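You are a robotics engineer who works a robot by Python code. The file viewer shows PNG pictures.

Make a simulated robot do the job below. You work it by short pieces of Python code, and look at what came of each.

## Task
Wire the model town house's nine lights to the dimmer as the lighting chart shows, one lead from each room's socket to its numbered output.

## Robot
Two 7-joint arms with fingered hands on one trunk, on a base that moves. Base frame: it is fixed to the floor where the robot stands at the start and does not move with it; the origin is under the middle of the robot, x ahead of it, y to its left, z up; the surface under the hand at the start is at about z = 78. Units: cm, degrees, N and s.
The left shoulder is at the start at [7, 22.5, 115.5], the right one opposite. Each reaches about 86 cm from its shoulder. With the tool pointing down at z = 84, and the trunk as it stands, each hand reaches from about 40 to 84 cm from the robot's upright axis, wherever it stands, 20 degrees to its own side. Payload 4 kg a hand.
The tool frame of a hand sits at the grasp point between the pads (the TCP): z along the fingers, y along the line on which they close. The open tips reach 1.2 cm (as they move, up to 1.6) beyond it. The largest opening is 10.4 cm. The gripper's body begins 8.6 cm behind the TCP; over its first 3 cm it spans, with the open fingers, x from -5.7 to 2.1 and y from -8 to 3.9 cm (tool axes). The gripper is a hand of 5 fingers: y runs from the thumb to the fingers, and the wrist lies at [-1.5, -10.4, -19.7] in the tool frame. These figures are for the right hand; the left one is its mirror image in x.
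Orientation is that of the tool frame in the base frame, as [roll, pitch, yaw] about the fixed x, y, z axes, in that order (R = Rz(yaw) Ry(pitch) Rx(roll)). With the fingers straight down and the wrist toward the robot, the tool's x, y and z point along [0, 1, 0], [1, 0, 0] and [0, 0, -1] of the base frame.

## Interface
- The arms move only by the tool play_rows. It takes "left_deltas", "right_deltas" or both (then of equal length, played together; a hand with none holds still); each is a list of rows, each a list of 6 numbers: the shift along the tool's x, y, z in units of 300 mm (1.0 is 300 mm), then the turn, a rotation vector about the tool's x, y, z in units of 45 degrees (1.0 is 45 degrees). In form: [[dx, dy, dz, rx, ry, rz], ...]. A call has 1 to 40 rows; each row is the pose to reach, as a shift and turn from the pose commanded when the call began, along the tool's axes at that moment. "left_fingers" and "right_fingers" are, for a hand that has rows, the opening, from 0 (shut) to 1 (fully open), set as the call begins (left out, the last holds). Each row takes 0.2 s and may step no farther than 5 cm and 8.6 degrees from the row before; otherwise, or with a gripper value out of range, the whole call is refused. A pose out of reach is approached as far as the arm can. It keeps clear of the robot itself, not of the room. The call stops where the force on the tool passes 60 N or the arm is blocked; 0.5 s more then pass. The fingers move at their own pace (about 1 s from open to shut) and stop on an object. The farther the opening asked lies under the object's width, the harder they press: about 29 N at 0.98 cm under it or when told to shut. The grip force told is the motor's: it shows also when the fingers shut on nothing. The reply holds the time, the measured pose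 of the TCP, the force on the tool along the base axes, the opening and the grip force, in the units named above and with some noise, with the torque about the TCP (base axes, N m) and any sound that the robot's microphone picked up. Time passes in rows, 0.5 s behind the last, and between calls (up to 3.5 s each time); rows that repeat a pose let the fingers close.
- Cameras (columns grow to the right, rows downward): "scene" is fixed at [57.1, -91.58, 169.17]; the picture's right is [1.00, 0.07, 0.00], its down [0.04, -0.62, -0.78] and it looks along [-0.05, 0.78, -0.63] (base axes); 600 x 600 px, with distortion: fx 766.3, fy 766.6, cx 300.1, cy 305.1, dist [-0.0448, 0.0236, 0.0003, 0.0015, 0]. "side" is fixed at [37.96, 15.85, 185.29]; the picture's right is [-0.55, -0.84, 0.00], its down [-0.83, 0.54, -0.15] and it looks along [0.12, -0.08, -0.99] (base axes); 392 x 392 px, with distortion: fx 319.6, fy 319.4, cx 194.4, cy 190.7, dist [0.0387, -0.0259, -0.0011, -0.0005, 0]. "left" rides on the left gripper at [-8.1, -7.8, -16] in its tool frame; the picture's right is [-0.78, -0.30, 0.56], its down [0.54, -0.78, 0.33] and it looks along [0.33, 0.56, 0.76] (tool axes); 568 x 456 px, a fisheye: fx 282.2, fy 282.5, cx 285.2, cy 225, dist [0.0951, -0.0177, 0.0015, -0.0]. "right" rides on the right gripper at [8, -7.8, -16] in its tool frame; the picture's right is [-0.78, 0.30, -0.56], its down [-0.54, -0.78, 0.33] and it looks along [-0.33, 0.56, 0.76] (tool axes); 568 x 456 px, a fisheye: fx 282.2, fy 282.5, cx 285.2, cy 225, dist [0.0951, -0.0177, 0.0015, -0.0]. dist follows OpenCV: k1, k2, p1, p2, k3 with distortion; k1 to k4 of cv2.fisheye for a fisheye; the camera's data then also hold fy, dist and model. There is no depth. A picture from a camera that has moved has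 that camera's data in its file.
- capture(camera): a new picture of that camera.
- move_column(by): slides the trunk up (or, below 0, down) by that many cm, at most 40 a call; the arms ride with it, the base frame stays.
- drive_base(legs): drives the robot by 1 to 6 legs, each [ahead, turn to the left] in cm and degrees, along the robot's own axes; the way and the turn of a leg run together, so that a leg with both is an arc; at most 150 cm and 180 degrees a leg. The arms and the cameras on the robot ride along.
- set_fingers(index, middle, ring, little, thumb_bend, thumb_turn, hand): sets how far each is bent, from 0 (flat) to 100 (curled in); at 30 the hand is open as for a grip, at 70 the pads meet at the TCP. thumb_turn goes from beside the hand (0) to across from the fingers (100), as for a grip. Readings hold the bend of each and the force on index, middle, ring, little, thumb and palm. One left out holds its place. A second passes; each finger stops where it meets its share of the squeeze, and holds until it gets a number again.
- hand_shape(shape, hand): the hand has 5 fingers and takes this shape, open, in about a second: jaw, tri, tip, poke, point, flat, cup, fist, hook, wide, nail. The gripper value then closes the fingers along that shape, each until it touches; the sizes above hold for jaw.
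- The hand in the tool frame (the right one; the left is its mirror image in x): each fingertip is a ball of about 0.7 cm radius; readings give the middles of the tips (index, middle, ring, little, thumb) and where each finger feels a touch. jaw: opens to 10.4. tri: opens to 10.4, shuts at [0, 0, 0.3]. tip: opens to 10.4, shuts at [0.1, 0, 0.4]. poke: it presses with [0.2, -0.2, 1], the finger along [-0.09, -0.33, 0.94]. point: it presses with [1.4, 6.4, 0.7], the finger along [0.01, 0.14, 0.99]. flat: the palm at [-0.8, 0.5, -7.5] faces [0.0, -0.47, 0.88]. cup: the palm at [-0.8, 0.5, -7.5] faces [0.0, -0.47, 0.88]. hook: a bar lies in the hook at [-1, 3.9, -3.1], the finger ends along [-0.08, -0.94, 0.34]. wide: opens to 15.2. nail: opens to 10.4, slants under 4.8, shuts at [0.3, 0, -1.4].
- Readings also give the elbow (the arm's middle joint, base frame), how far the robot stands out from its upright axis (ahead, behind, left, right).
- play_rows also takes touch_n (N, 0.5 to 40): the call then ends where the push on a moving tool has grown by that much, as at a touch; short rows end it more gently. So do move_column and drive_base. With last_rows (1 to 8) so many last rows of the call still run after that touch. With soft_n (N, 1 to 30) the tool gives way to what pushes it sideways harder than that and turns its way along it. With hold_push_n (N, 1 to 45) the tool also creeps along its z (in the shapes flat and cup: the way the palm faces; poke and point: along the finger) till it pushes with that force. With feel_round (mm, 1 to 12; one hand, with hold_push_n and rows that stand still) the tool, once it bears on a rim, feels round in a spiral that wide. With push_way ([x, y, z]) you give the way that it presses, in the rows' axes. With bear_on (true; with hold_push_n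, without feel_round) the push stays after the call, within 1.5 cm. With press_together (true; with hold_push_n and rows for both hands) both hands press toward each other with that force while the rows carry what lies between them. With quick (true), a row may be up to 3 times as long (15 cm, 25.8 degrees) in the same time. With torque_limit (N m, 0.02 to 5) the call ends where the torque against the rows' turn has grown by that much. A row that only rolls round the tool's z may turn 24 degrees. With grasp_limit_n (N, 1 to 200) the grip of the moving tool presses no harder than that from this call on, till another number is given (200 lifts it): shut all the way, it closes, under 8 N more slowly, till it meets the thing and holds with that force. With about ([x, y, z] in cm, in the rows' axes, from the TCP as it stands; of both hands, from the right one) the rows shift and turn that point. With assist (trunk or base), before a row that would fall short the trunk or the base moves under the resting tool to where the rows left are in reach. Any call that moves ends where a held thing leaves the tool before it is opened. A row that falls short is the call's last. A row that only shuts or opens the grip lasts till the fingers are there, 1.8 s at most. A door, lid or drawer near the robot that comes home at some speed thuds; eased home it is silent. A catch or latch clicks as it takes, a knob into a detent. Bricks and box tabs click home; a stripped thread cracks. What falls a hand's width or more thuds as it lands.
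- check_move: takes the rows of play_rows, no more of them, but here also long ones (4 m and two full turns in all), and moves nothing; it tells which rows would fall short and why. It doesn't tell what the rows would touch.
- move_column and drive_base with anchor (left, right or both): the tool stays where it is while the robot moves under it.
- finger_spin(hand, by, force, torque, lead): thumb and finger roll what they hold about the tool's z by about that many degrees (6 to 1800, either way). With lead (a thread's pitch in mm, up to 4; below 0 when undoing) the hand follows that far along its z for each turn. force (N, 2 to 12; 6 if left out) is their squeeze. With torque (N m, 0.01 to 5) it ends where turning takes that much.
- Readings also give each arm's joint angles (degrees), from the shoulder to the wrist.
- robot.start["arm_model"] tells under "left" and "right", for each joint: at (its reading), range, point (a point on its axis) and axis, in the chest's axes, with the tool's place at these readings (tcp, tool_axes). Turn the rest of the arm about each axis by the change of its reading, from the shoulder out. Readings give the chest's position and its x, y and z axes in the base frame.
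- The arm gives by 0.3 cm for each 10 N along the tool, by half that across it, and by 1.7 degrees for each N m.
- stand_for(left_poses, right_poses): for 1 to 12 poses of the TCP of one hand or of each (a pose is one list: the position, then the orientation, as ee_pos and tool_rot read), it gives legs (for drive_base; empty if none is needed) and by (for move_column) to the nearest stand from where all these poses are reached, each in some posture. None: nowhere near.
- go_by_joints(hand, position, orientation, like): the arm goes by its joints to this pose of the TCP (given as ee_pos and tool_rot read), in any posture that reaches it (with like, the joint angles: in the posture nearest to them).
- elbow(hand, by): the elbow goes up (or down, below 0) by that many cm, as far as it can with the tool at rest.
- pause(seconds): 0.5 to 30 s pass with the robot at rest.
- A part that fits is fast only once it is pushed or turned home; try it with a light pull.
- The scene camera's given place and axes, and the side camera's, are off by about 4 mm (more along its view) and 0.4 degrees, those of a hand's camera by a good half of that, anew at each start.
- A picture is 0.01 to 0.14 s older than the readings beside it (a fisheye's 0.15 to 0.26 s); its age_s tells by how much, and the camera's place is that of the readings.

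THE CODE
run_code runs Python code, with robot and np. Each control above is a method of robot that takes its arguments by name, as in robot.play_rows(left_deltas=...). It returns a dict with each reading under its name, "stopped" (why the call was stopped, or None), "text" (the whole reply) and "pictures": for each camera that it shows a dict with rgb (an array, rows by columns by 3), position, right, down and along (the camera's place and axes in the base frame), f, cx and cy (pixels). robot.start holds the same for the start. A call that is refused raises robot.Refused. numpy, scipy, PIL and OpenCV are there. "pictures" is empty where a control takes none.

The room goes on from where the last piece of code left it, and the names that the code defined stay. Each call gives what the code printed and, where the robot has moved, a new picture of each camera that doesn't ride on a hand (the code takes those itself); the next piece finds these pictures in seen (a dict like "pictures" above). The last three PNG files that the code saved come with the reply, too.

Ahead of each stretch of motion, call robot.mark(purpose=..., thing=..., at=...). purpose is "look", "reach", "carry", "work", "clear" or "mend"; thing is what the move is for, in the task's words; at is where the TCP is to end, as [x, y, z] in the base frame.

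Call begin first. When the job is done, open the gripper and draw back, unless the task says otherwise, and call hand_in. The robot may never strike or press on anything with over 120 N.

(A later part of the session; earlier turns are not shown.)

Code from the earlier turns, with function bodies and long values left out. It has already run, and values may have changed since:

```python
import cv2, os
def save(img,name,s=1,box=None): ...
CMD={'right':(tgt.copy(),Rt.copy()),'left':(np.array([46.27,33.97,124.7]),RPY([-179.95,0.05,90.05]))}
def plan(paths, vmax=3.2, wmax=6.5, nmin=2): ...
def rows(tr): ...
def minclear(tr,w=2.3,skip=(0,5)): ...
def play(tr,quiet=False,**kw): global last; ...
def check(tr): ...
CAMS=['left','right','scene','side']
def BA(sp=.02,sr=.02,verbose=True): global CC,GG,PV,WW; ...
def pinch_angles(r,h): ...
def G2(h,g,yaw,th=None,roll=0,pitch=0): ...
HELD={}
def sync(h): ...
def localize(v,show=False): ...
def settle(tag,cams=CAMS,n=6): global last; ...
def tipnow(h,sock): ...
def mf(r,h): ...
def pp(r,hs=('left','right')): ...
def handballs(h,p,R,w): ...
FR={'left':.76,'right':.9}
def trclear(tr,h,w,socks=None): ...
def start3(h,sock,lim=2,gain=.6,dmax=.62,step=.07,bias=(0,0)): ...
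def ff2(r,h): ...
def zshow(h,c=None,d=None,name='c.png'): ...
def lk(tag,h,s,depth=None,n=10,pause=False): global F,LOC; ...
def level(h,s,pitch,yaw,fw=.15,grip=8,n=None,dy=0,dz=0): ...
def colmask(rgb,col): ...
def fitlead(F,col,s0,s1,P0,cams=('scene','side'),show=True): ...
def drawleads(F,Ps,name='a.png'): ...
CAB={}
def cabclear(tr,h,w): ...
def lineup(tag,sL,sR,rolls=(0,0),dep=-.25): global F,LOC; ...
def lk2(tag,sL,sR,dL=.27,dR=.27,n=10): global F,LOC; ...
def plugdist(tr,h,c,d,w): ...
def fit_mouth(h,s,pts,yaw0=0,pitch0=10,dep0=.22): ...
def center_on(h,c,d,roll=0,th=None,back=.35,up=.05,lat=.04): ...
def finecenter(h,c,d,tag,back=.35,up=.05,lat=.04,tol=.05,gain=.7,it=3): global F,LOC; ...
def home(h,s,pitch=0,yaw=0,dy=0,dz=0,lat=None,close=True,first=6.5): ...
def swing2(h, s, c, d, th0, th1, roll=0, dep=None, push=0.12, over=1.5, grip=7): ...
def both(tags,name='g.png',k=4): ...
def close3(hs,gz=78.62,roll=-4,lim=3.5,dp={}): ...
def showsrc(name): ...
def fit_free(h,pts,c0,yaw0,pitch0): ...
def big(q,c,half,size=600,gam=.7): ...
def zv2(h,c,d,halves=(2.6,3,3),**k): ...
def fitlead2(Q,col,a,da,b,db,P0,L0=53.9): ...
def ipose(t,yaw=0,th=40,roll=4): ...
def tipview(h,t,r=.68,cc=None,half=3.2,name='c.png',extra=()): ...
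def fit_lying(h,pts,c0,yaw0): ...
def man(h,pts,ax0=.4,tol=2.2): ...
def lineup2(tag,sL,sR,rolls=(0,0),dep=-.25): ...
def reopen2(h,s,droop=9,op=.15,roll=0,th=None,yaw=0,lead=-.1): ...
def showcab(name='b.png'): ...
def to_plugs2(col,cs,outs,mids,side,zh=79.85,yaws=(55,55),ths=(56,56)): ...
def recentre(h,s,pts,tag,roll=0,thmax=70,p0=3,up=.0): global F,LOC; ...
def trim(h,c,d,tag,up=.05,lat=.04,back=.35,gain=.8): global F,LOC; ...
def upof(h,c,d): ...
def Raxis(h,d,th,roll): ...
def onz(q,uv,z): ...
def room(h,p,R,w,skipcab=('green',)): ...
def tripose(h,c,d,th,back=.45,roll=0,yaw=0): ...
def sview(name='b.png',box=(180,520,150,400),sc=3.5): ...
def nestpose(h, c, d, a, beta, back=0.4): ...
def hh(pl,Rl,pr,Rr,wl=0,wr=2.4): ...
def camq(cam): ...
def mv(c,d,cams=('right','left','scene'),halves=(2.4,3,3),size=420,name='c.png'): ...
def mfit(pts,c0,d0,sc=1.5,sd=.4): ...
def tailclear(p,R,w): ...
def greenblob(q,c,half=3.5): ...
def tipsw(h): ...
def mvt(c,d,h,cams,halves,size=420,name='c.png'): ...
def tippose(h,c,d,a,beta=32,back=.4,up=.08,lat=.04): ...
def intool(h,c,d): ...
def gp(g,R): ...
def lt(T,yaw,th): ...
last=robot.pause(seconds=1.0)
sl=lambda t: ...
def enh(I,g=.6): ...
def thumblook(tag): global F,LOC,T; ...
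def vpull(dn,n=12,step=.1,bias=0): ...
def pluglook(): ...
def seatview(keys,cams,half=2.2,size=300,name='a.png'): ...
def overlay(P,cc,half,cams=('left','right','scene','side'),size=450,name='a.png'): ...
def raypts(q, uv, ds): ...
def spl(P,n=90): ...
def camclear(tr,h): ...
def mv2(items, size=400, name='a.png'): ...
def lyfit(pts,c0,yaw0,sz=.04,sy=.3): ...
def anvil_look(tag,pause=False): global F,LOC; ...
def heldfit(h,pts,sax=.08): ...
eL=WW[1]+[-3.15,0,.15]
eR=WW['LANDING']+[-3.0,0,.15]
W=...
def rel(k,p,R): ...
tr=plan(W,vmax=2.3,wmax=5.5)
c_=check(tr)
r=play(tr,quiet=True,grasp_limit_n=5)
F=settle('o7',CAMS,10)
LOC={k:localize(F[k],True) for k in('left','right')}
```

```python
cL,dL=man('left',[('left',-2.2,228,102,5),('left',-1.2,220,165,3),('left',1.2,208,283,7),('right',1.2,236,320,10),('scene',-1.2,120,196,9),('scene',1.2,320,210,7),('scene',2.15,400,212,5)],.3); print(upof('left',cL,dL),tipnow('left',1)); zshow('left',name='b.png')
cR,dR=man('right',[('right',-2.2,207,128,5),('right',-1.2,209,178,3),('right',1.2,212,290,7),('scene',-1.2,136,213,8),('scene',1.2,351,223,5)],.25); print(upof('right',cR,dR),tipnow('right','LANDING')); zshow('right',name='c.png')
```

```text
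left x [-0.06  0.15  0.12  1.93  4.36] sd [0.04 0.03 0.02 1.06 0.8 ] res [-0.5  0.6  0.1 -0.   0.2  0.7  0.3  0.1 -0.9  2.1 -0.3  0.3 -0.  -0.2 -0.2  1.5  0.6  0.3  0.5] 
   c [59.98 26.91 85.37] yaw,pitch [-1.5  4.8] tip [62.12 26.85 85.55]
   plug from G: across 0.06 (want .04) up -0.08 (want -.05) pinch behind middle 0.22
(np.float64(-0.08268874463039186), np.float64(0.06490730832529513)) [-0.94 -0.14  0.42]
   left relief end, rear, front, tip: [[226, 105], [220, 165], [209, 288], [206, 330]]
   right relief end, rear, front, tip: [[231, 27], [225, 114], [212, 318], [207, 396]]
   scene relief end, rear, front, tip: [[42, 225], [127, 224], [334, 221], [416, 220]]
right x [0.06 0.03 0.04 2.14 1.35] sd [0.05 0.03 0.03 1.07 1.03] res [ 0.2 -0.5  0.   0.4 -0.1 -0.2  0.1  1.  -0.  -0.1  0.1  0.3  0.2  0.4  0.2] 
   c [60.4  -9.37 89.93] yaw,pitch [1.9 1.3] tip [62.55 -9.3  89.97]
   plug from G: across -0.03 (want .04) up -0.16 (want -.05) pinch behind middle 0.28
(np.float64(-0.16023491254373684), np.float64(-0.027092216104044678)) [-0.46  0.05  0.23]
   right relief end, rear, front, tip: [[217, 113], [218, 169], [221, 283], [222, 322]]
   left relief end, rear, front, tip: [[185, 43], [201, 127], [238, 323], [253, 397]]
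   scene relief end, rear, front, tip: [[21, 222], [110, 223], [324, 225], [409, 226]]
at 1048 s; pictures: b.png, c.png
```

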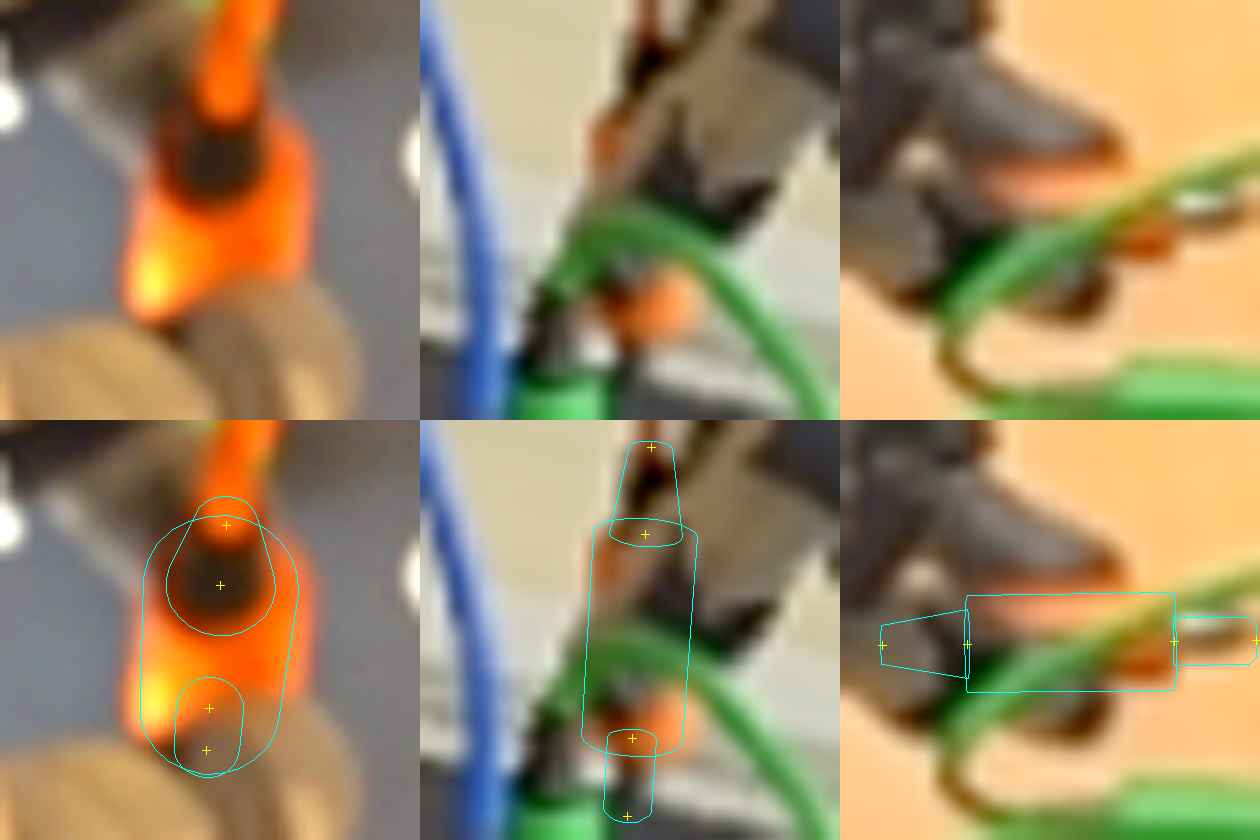

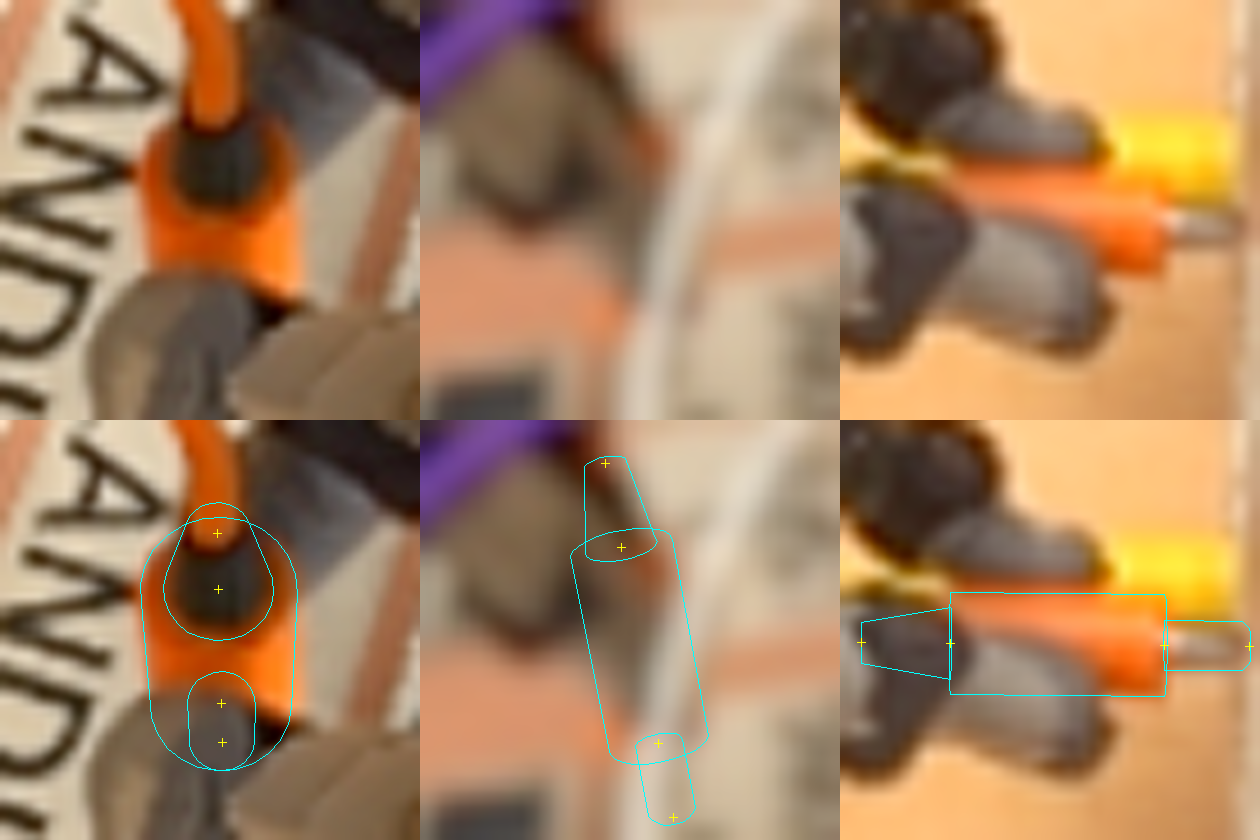

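```python
sync('left'); sync('right')
lineup2('o8',1,'LANDING',(-8,0),dep=-.25)
```

```text
left move [ 0.7   0.07 -0.2 ] turn 4.9
right move [ 0.22  0.04 -0.17] turn 2.4
left tip [-0.23  0.09 -0.04] tool [60.16 27.17 85.38] cmd [60.15 27.09 85.42] reading [60.18, 27.23, 85.36] (2.1, 2.3)
   left relief end, rear, front, tip: [[226, 105], [220, 165], [209, 288], [206, 330]]
   right relief end, rear, front, tip: [[241, 41], [231, 127], [206, 326], [197, 402]]
   scene relief end, rear, front, tip: [[36, 213], [122, 216], [328, 225], [409, 228]]
right tip [-0.17 -0.03 -0.01] tool [60.1  -9.35 90.09] cmd [60.02 -9.32 90.1 ] reading [60.07, -9.29, 90.01] (4.7, 4.7)
   right relief end, rear, front, tip: [[217, 113], [218, 169], [221, 283], [222, 322]]
   left relief end, rear, front, tip: [[203, 36], [214, 122], [239, 321], [249, 396]]
   scene relief end, rear, front, tip: [[33, 217], [122, 221], [336, 231], [421, 235]]
at 1049 s; pictures: scene, side, b.png, c.png
```

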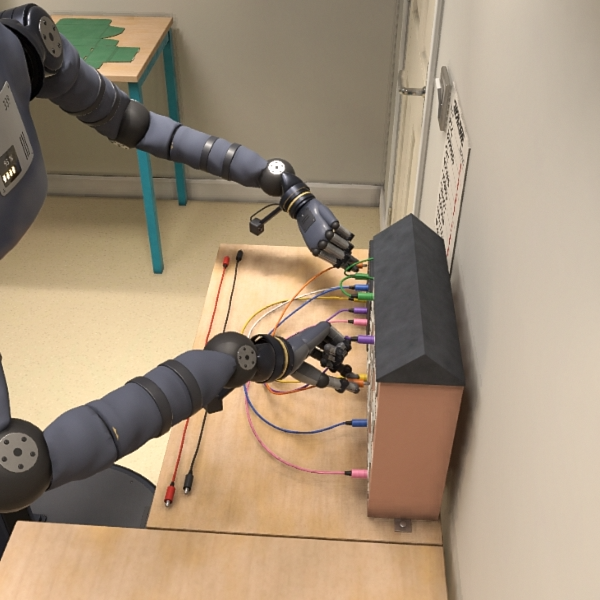

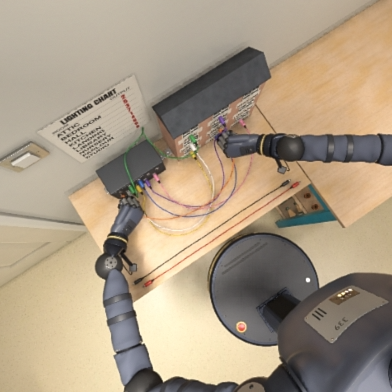

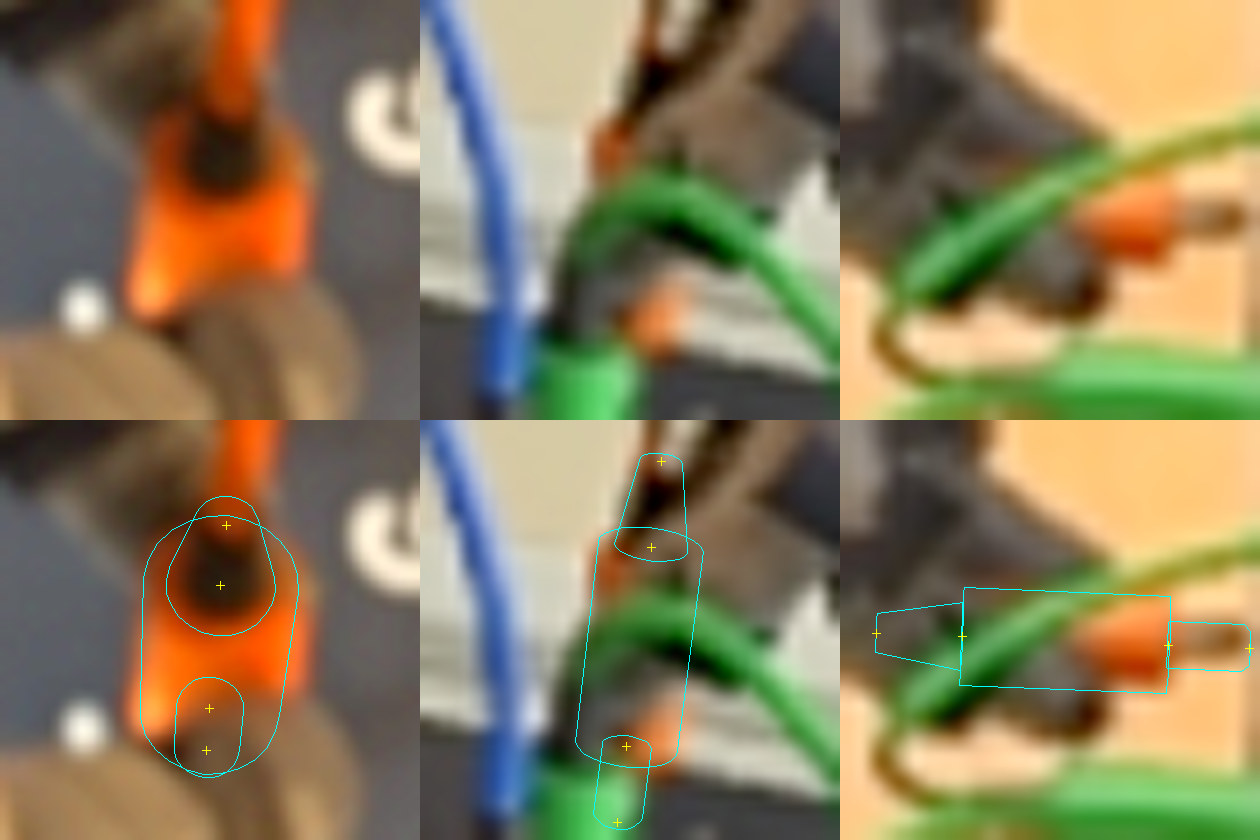

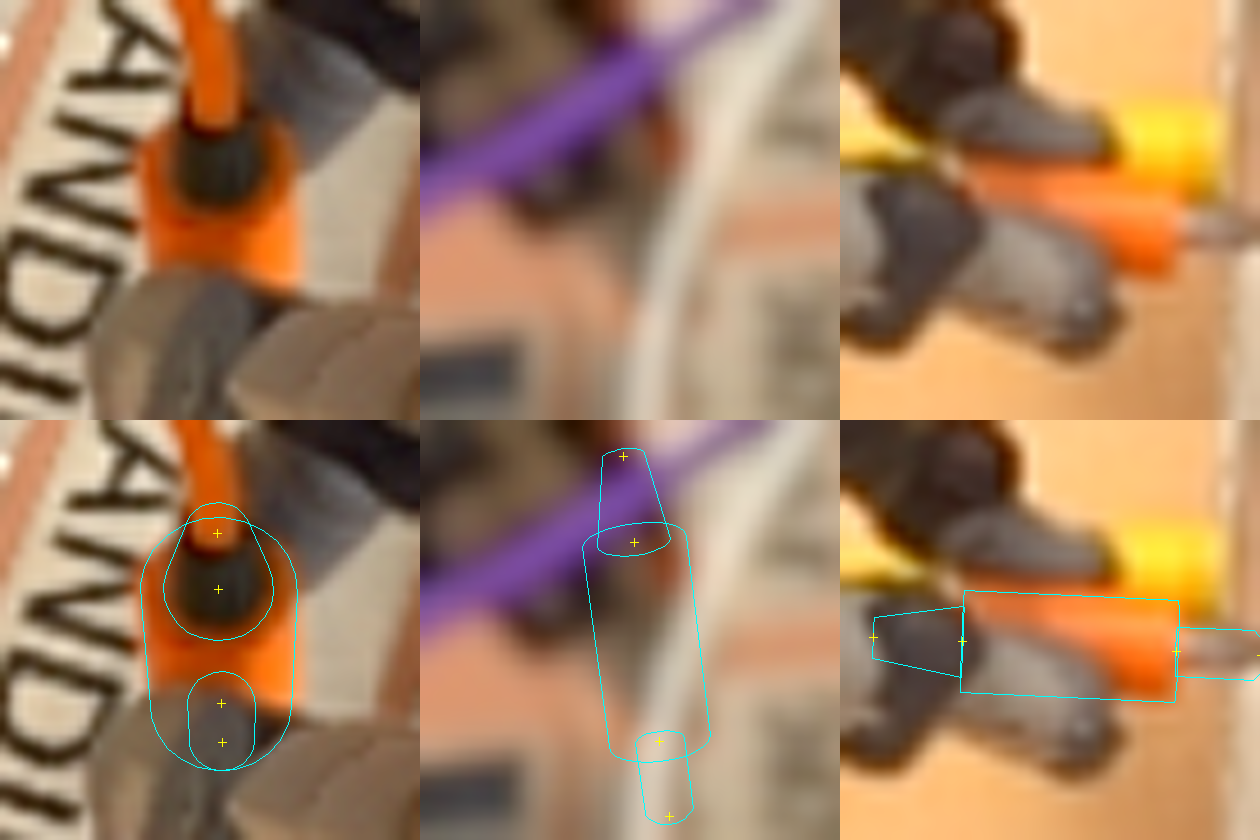

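```python
cL,dL=man('left',[('left',-2.2,234,100,5),('left',-1.2,226,160,3),('left',1.2,208,283,7),('scene',1.2,330,216,6),('scene',2.15,405,217,5)],.3); print(upof('left',cL,dL),tipnow('left',1))
h='right'; robot.mark(purpose='carry',thing='orange lead, house plug into the landing socket',at=list(CMD[h][0]+[.5,0,0]))
start3(h,'LANDING',lim=2.2,gain=.7,dmax=.5)
lk('o9',h,'LANDING')
```

```text
left x [-0.1   0.15  0.1   1.85  5.37] sd [0.04 0.03 0.02 1.08 0.82] res [-0.  -0.1  0.   0.2  0.3  0.4 -0.8 -0.1  0.4  0.1 -0.2  1.5  0.5  0.3  0.7] 
   c [60.64 27.07 85.07] yaw,pitch [0.2 1. ] tip [62.79 27.08 85.1 ]
   plug from G: across 0.07 (want .04) up -0.11 (want -.05) pinch behind middle 0.18
(np.float64(-0.1086489394050438), np.float64(0.06819857466221001)) [-0.27  0.09 -0.03]
right start: row depth 0.42 depth by reading 0.21 moved [ 0.38 -0.1   0.06] F [-0.8, 0.1, -0.6] ff 5.1 4.7 tips [0.09, 0.99, 0.51] [-0.07, -1.24, 0.37]  the force on the tool changed by as much as 
right rigid tip [ 0.16  0.06 -0.09] tool [60.43 -9.26 90.01] reading [60.45, -9.39, 90.07] cmd [60.44 -9.29 90.11]
   right relief end, rear, front, tip: [[217, 113], [218, 169], [221, 283], [222, 322]]
   left relief end, rear, front, tip: [[200, 40], [211, 126], [236, 323], [246, 399]]
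   scene relief end, rear, front, tip: [[23, 218], [112, 222], [326, 232], [411, 236]]
at 1051 s; pictures: scene, side, c.png
```

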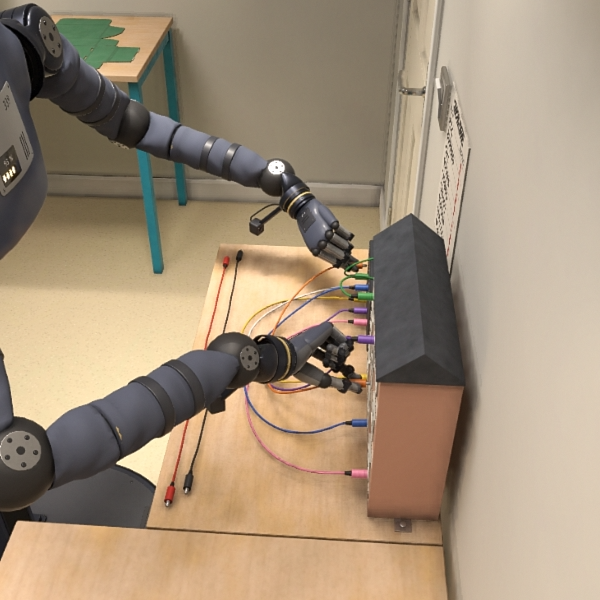

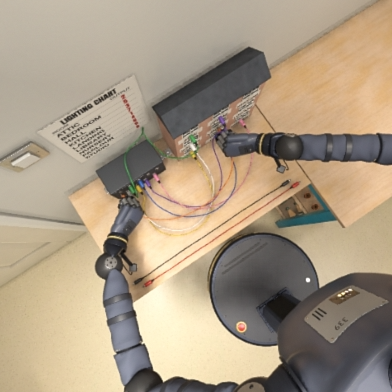

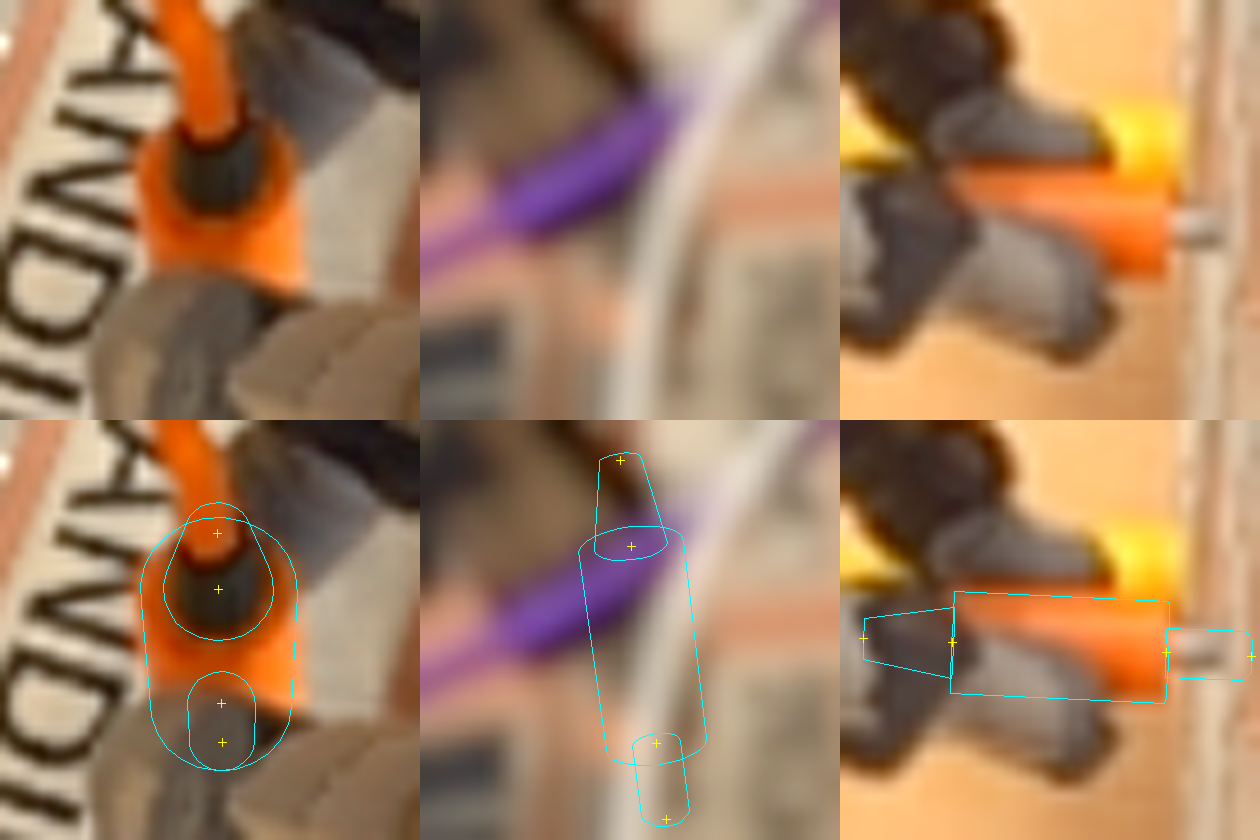

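```python
c,d=fit_mouth(h,'LANDING',[('right',-2.2,212,122,5),('right',-1.2,217,175,3),('right',1.2,226,284,7),('scene',-1.2,112,217,7),('scene',1.2,327,226,5)],0,0,.22)
print(upof(h,c,d),pinch_angles(last,h))
```

```text
res [ 0.1 -0.5  0.1  0.2  0.1  0.8  0.2  0.7  0.1  0.3  0.   0.1 -0.6  0.6 -0.1] c [61.04 -9.34 89.68] yaw,pitch 0.5 1.4 depth 0.17 rear-axis [ 0.   -0.08]
   plug from G: across -0.07 (want .04) up -0.13 (want -.05) pinch behind middle 0.29
(np.float64(-0.1301306767940785), np.float64(-0.07155549908500364)) [-5, -5]
at 1051 s; pictures: none, as the robot has not moved
```

```python
ok=home(h,'LANDING',pitch=.8,yaw=-.5,dy=0,dz=0,close=False); print(ok)
lk('o10',h,'LANDING',.95 if ok else .3); print('left tip',tipnow('left',1)); zshow('left',name='b.png')
```

```text
right press: moved [ 0.32  0.16 -0.06] F [-3.8, -0.4, -1.5] g 12.6 ff 15.7 15.5 ang [-21, -7] tips [0.05, 0.87, 0.58] [-0.21, -1.15, 0.36] ['stopped in row 9 (right hand): the force on the tool changed by as muc']
right press: moved [0.57 0.08 0.06] F [-5.7, -1.2, 0.3] g 21.2 ff 22.3 23.4 ang [-12, 24] tips [0.13, 0.7, 0.53] [-0.21, -1.15, 0.36] ['heard: snap', 'stopped in row 14 (right hand): the force on the tool changed by as mu']
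right tug: force [2.34, -0.34, -0.04] pos [61.27, -9.32, 90.05]
True
right rigid tip [ 0.81 -0.02 -0.1 ] tool [61.08 -9.32 90.04] reading [61.07, -9.28, 90.09] cmd [61.12 -9.15 90.07]
   right relief end, rear, front, tip: [[214, 123], [217, 178], [223, 290], [225, 329]]
   left relief end, rear, front, tip: [[203, 38], [214, 122], [239, 316], [249, 390]]
   scene relief end, rear, front, tip: [[28, 219], [117, 223], [331, 233], [416, 237]]
left tip [-0.3   0.07 -0.03]
   left relief end, rear, front, tip: [[234, 109], [226, 170], [210, 295], [204, 338]]
   right relief end, rear, front, tip: [[245, 42], [237, 125], [221, 317], [214, 390]]
   scene relief end, rear, front, tip: [[30, 219], [115, 221], [322, 226], [403, 228]]
at 1059 s; pictures: scene, side, c.png, b.png
```

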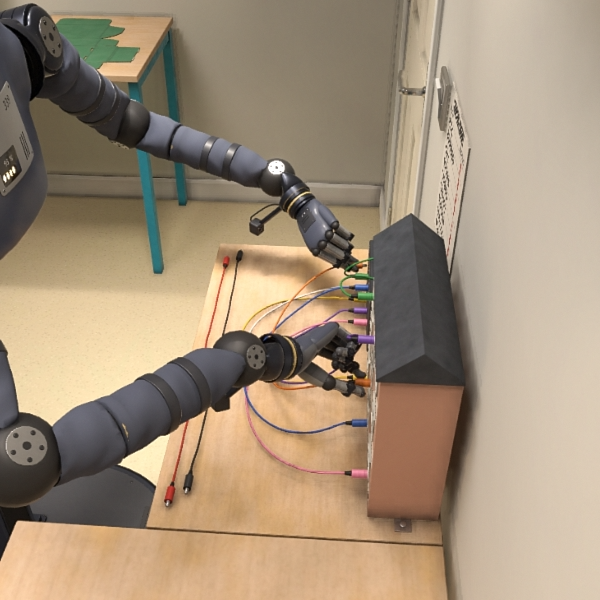

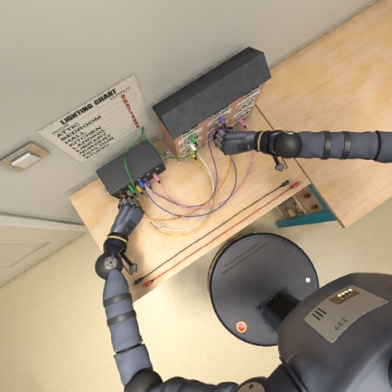

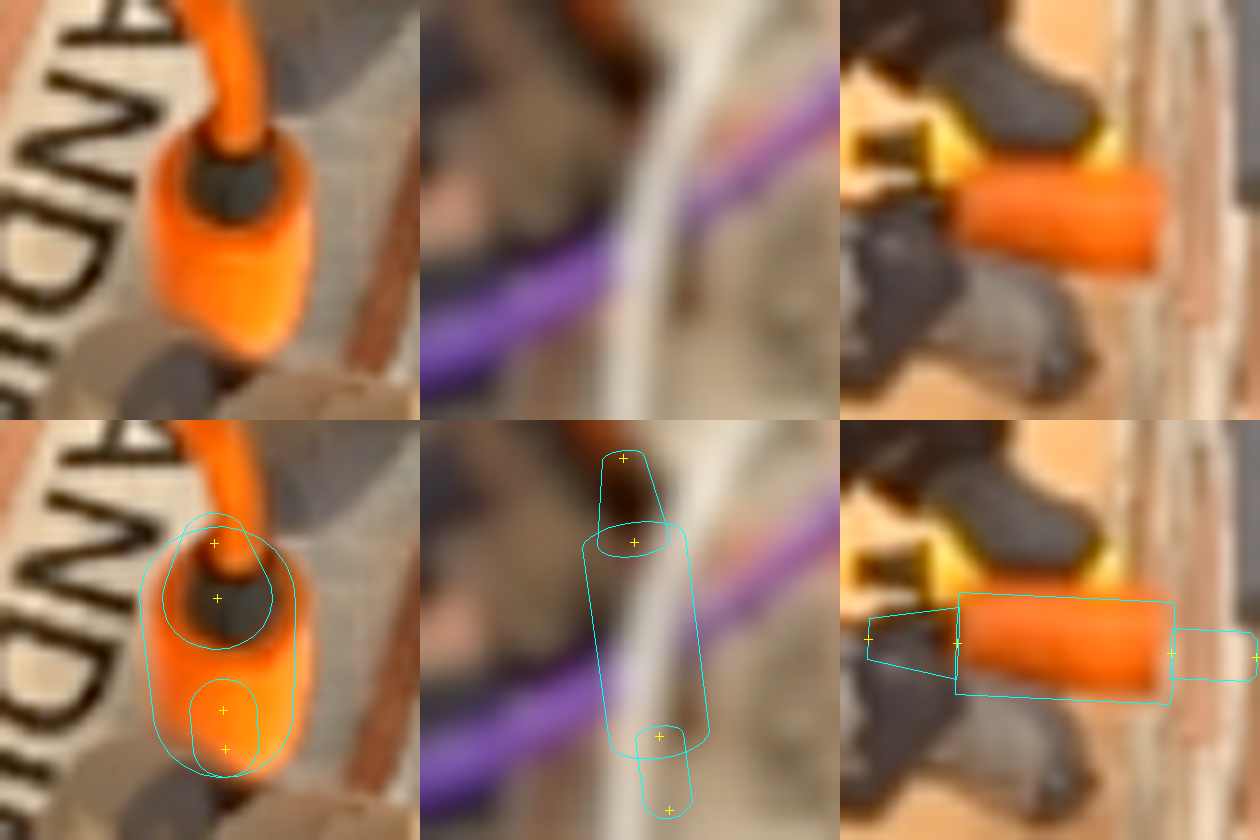

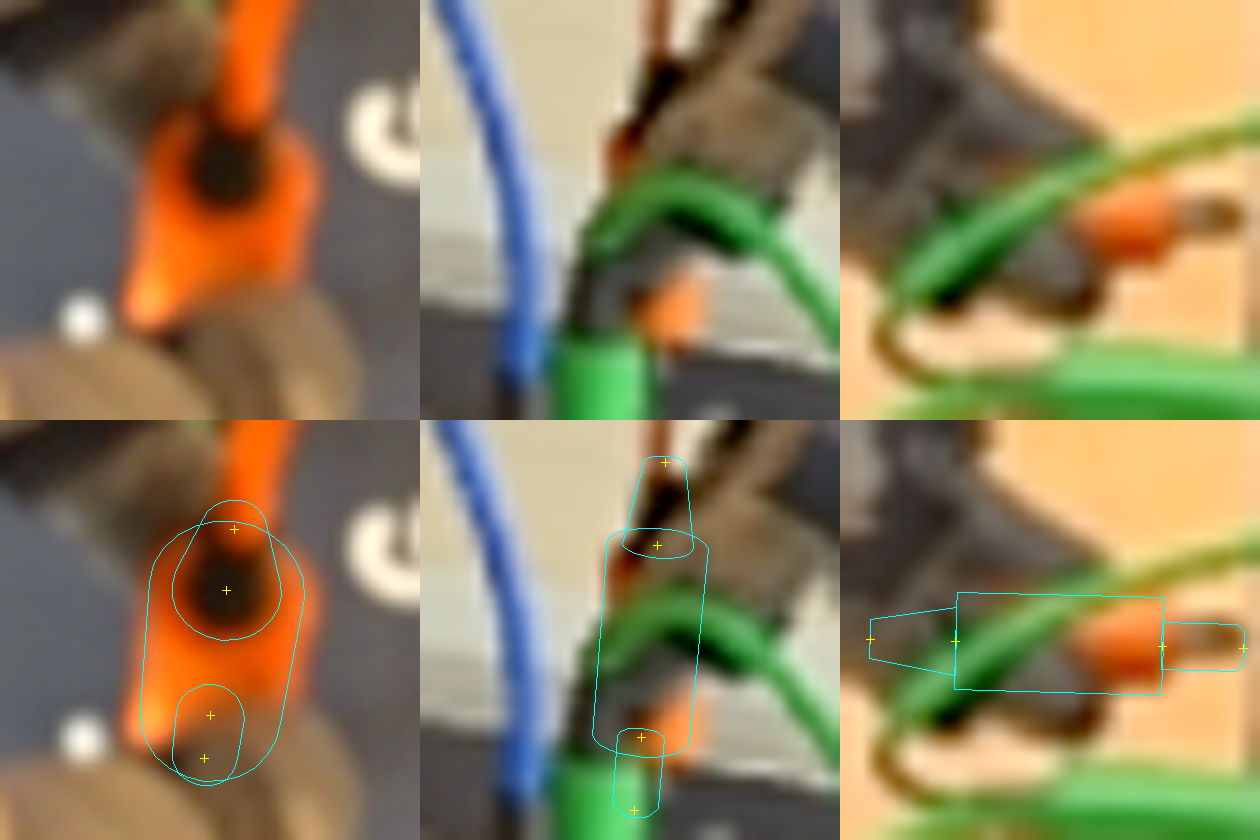

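```python
h='left'
cL,dL=man('left',[('left',-2.2,243,108,5),('left',-1.2,231,168,3),('left',1.2,204,292,7),('scene',1.2,330,214,6),('scene',2.15,404,215,5)],.25); print(upof('left',cL,dL),tipnow('left',1))
robot.mark(purpose='carry',thing='orange lead, dimmer plug into output 1',at=list(CMD[h][0]+[.6,0,0]))
start3(h,1,lim=2.0,gain=.8,dmax=.5)
lk('o11',h,1)
```

```text
left x [-0.03  0.16  0.09  2.03  7.08] sd [0.04 0.03 0.02 1.08 0.83] res [ 0.  -0.1 -0.   0.3  0.2  0.5 -1.   0.2  0.4  0.  -0.1  1.6  0.5  0.3  0.9] 
   c [60.63 27.04 85.06] yaw,pitch [0.3 2.6] tip [62.77 27.05 85.16]
   plug from G: across 0.08 (want .04) up -0.12 (want -.05) pinch behind middle 0.19
(np.float64(-0.11914621334391132), np.float64(0.07726770089697675)) [-0.29  0.06  0.03]
left start: row depth 0.21 depth by reading 0.02 moved [ 0.31 -0.11 -0.04] F [-0.8, -1.4, -0.9] ff 2.6 2.3 tips [-0.11, 1.06, 0.38] [-0.05, -1.21, 0.31] the force on the tool changed by as much as w
left rigid tip [ 0.07 -0.    0.07] tool [60.49 27.09 85.41] reading [60.48, 27.09, 85.43] cmd [60.5  27.04 85.39]
   left relief end, rear, front, tip: [[243, 107], [231, 169], [206, 296], [197, 339]]
   right relief end, rear, front, tip: [[231, 44], [227, 127], [217, 319], [213, 392]]
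   scene relief end, rear, front, tip: [[30, 226], [116, 226], [322, 226], [404, 226]]
at 1061 s; pictures: scene, side, c.png
```

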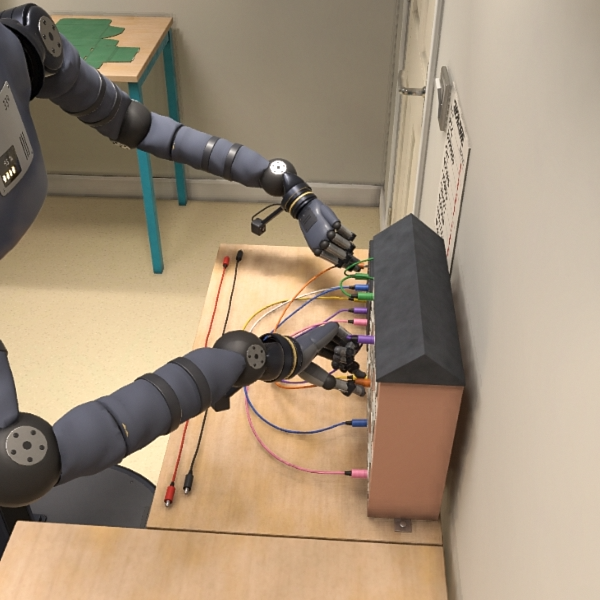

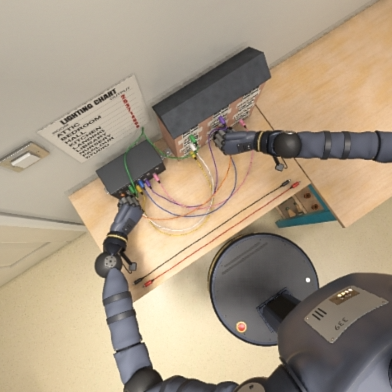

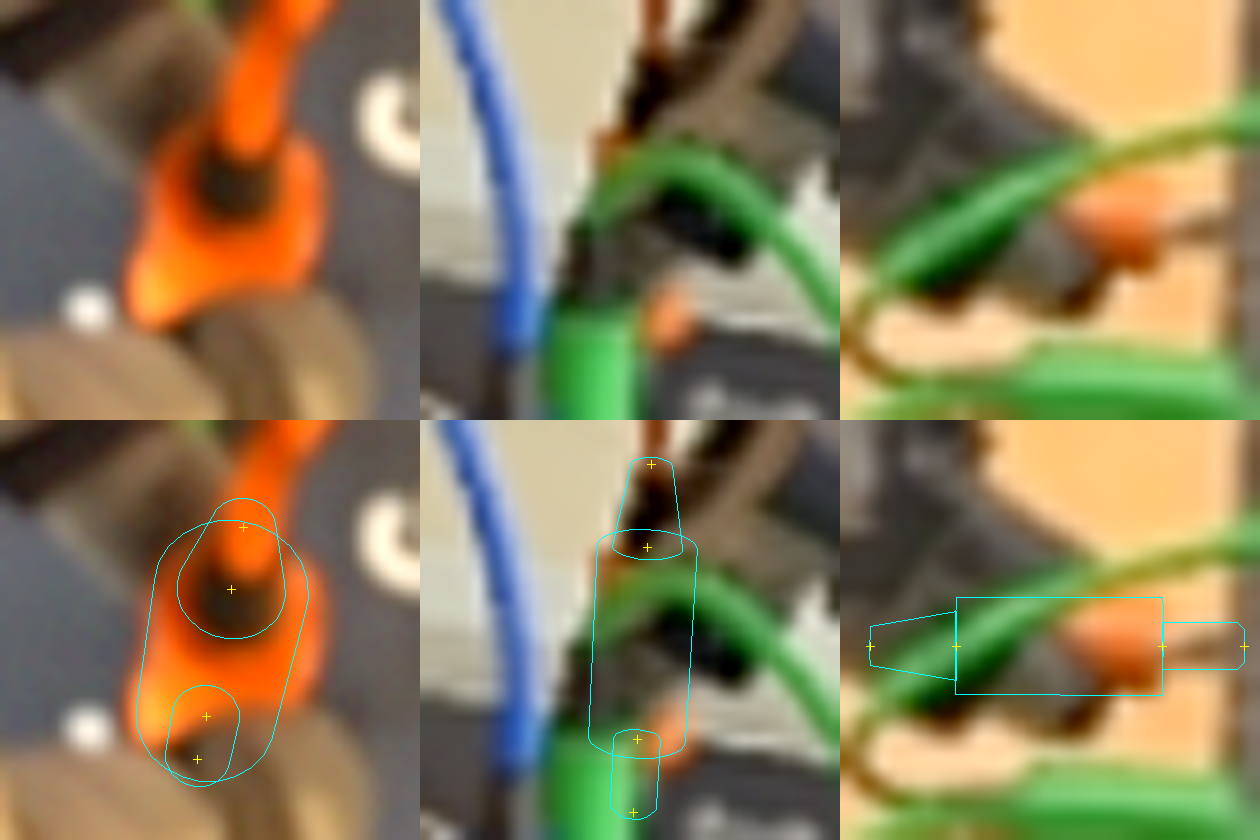

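```python
old=HELD['left']
cL,dL=man('left',[('left',-2.2,251,128,5),('left',-1.2,238,187,3),('left',1.2,206,297,7),('scene',1.2,322,218,7),('scene',2.15,398,220,8)],.2); print(upof('left',cL,dL),tipnow('left',1))
last=robot.pause(seconds=.5); print(mf(last,'left'),ff2(last,'left'),last['left_torque'],pinch_angles(last,'left'))
lk('o12',h,1)
```

```text
left x [-0.01  0.04  0.08  4.61  6.62] sd [0.06 0.04 0.02 1.09 0.93] res [ 0.   0.5 -0.1 -0.4  0.6  0.3 -0.3 -0.3  0.4 -0.2 -0.   0.4  0.4  0.8  0.8] 
   c [60.95 27.08 85.07] yaw,pitch [-2.3  2.6] tip [63.1  26.99 85.17]
   plug from G: across -0.03 (want .04) up -0.13 (want -.05) pinch behind middle 0.16
(np.float64(-0.12661680131656147), np.float64(-0.0325479261965538)) [ 0.04 -0.    0.04]
[-1.11, -0.08, 0.17] (2.5, 2.2) [-0.03, 0.0, 0.0] [-4, -13]
left rigid tip [0.03 0.   0.03] tool [60.48 27.09 85.4 ] reading [60.48, 27.09, 85.42] cmd [60.5  27.04 85.39]
   left relief end, rear, front, tip: [[242, 121], [229, 177], [201, 290], [191, 328]]
   right relief end, rear, front, tip: [[235, 23], [229, 112], [216, 320], [211, 400]]
   scene relief end, rear, front, tip: [[43, 218], [129, 220], [335, 226], [416, 228]]
at 1061 s; pictures: scene, side, c.png
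```

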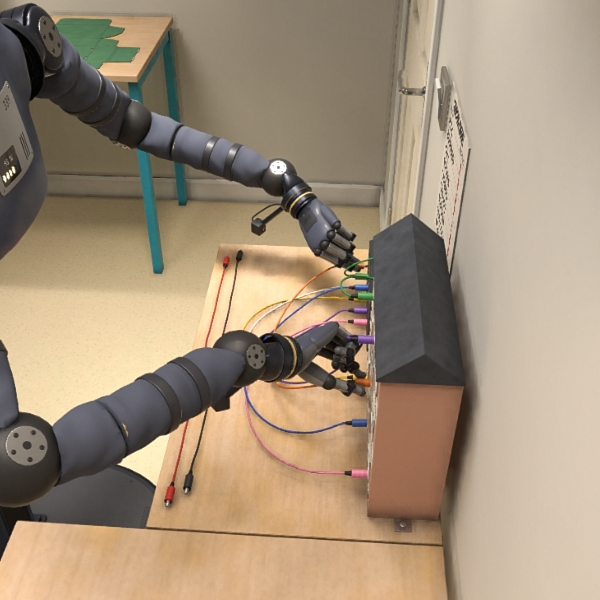

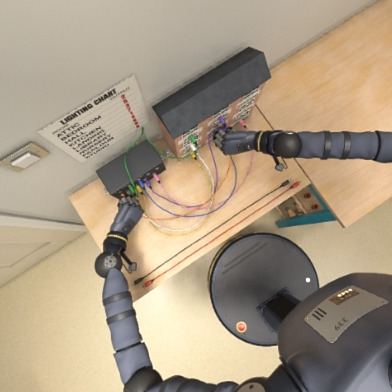

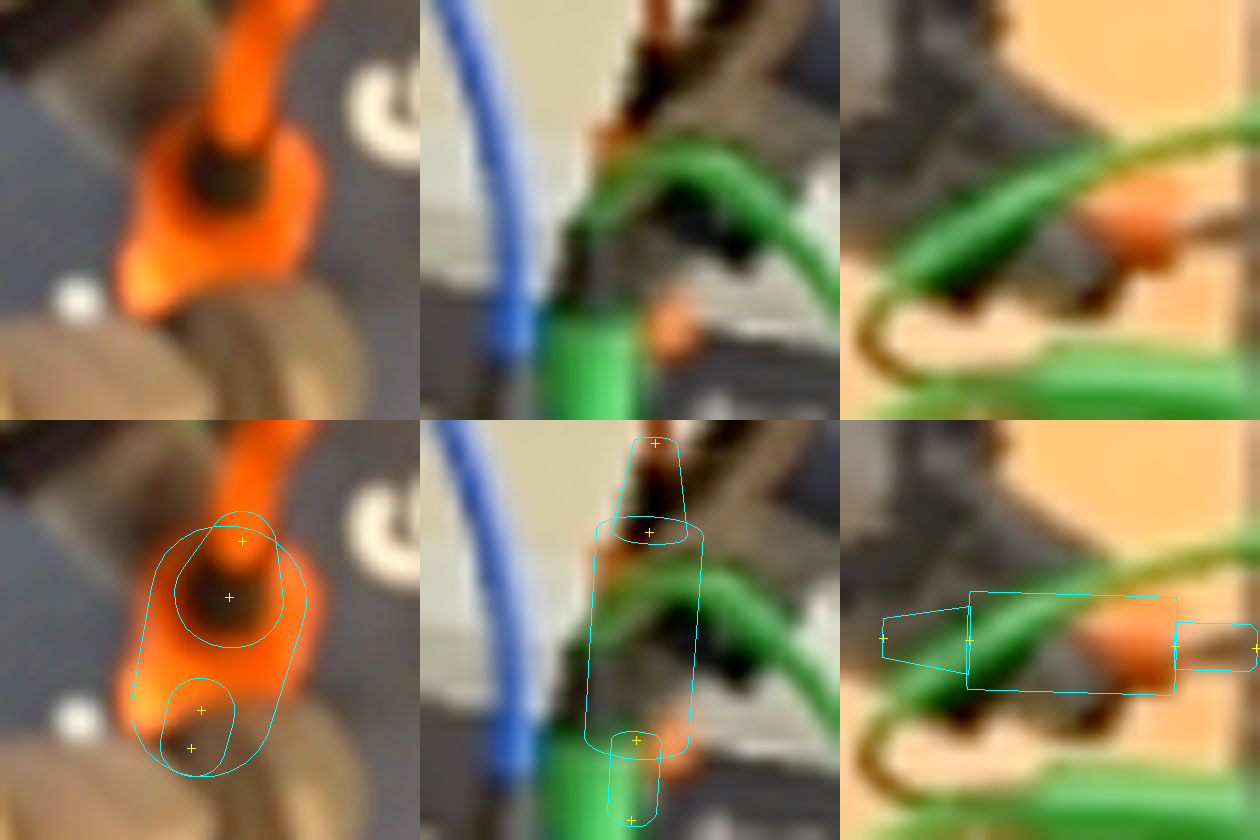

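```python
r=level(h,1,2.5,2.3,fw=.2,grip=6,n=3)
lk('o13',h,1,pause=True); print(mf(last,h),ff2(last,h),pinch_angles(last,h))
```

```text
left level F [-1.7, 0.1, -0.2] ff (3.6, 3.1) None
left rigid tip [0.27 0.02 0.  ] tool [60.73 27.01 85.48] reading [60.87, 27.03, 85.52] cmd [60.71 26.93 85.51]
   left relief end, rear, front, tip: [[242, 121], [229, 177], [201, 290], [191, 328]]
   right relief end, rear, front, tip: [[241, 36], [233, 123], [212, 326], [204, 404]]
   scene relief end, rear, front, tip: [[30, 216], [116, 219], [322, 227], [404, 230]]
[-1.35, -0.46, -0.14] (2.8, 2.4) [-11, -6]
at 1063 s; pictures: scene, side, c.png
```

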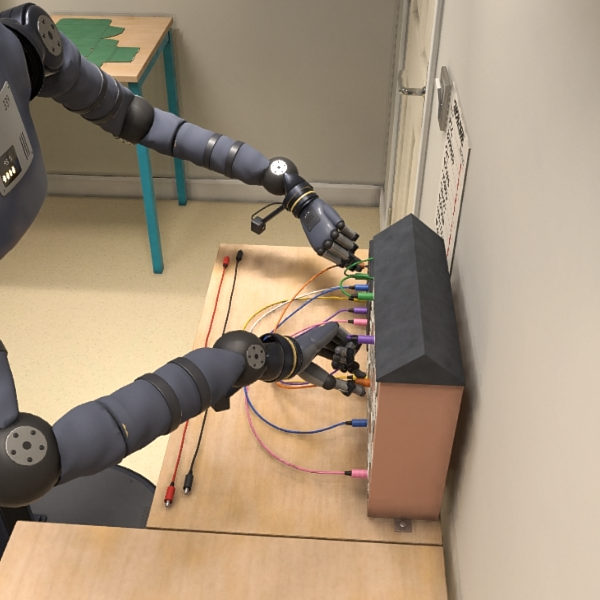

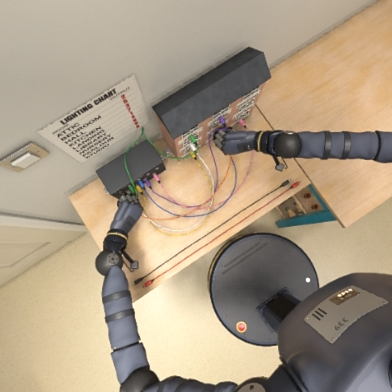

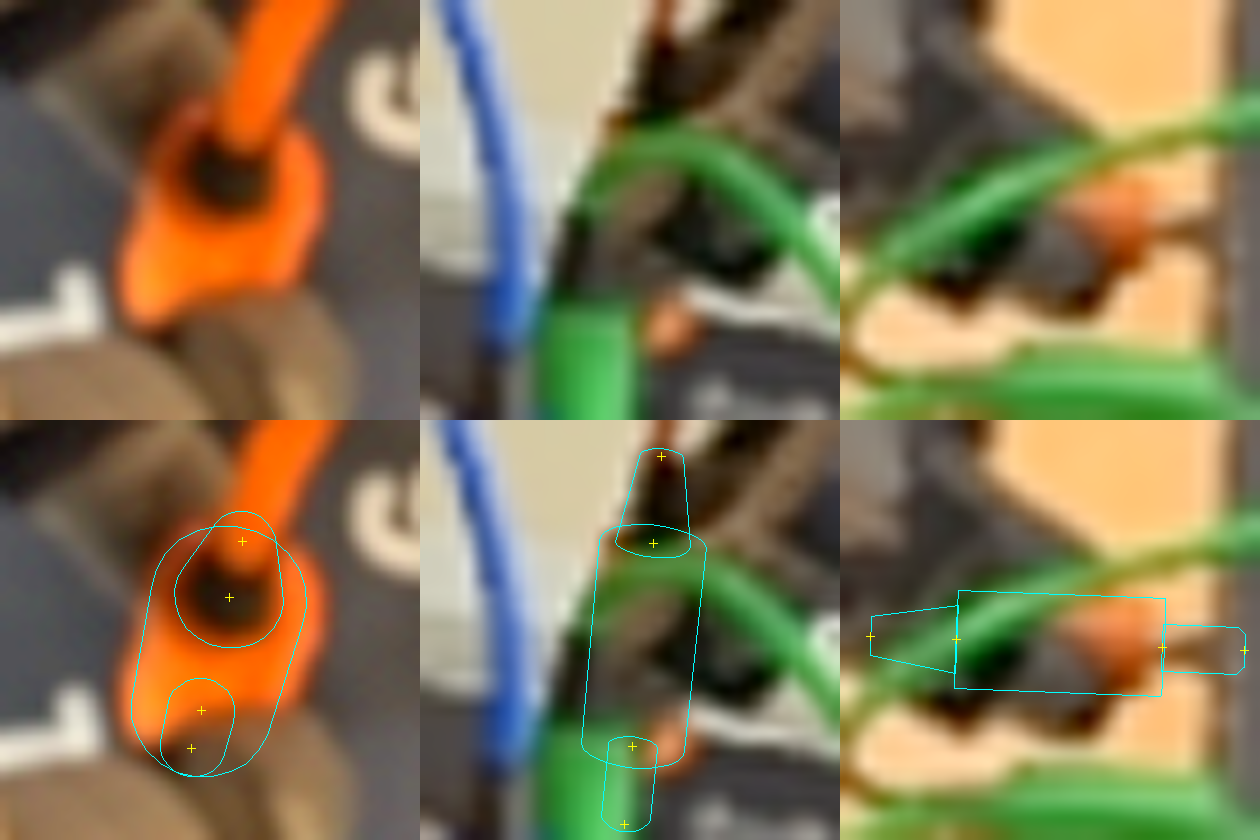

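```python
c,d=fit_mouth(h,1,[('left',-2.2,252,120,5),('left',-1.2,234,178,3),('left',1.2,199,292,7),('scene',1.2,313,218,7)],0,0,.18)
print(upof(h,c,d))
```

```text
res [-0.3  0.5  0.2 -0.4  0.3 -0.6  0.4 -0.2 -0.   0.1  0.   0.4  0.3] c [61.09 27.04 85.1 ] yaw,pitch -0.9 1.1 depth 0.18 rear-axis [ 0.07 -0.05]
   plug from G: across -0.06 (want .04) up -0.14 (want -.05) pinch behind middle 0.07
(np.float64(-0.1356081181909105), np.float64(-0.06069389305713726))
at 1063 s; pictures: none, as the robot has not moved
```

```python
ok=home(h,1,pitch=.5,yaw=.5,dy=0,dz=0,close=False); print(ok)
lk('o14',h,1,.95 if ok else .3)
```

```text
left press: moved [ 0.23 -0.12 -0.13] F [-1.8, 0.7, -0.2] g 13.1 ff 11.8 12.5 ang [-4, -1] tips [-0.19, 0.96, 0.34] [0.07, -1.07, 0.3] ['stopped in row 11 (left hand): the force on the tool changed by as muc']
left press: moved [0.62 0.07 0.21] F [-7.0, 1.7, 1.5] g 20.8 ff 19.7 21.2 ang [36, 18] tips [-0.09, 0.87, 0.32] [0.03, -0.92, 0.22] ['heard: snap', 'stopped in row 13 (left hand): the force on the tool changed by as muc']
left tug: force [5.33, 0.76, -1.27] pos [61.37, 26.97, 85.58]
True
left rigid tip [ 0.85 -0.04  0.14] tool [61.32 26.92 85.65] reading [61.43, 26.83, 85.62] cmd [61.37 26.86 85.6 ]
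   left relief end, rear, front, tip: [[249, 125], [233, 179], [200, 289], [189, 326]]
   right relief end, rear, front, tip: [[247, 34], [238, 120], [217, 320], [209, 396]]
   scene relief end, rear, front, tip: [[41, 218], [126, 222], [333, 230], [415, 234]]
at 1071 s; pictures: scene, side, c.png
```

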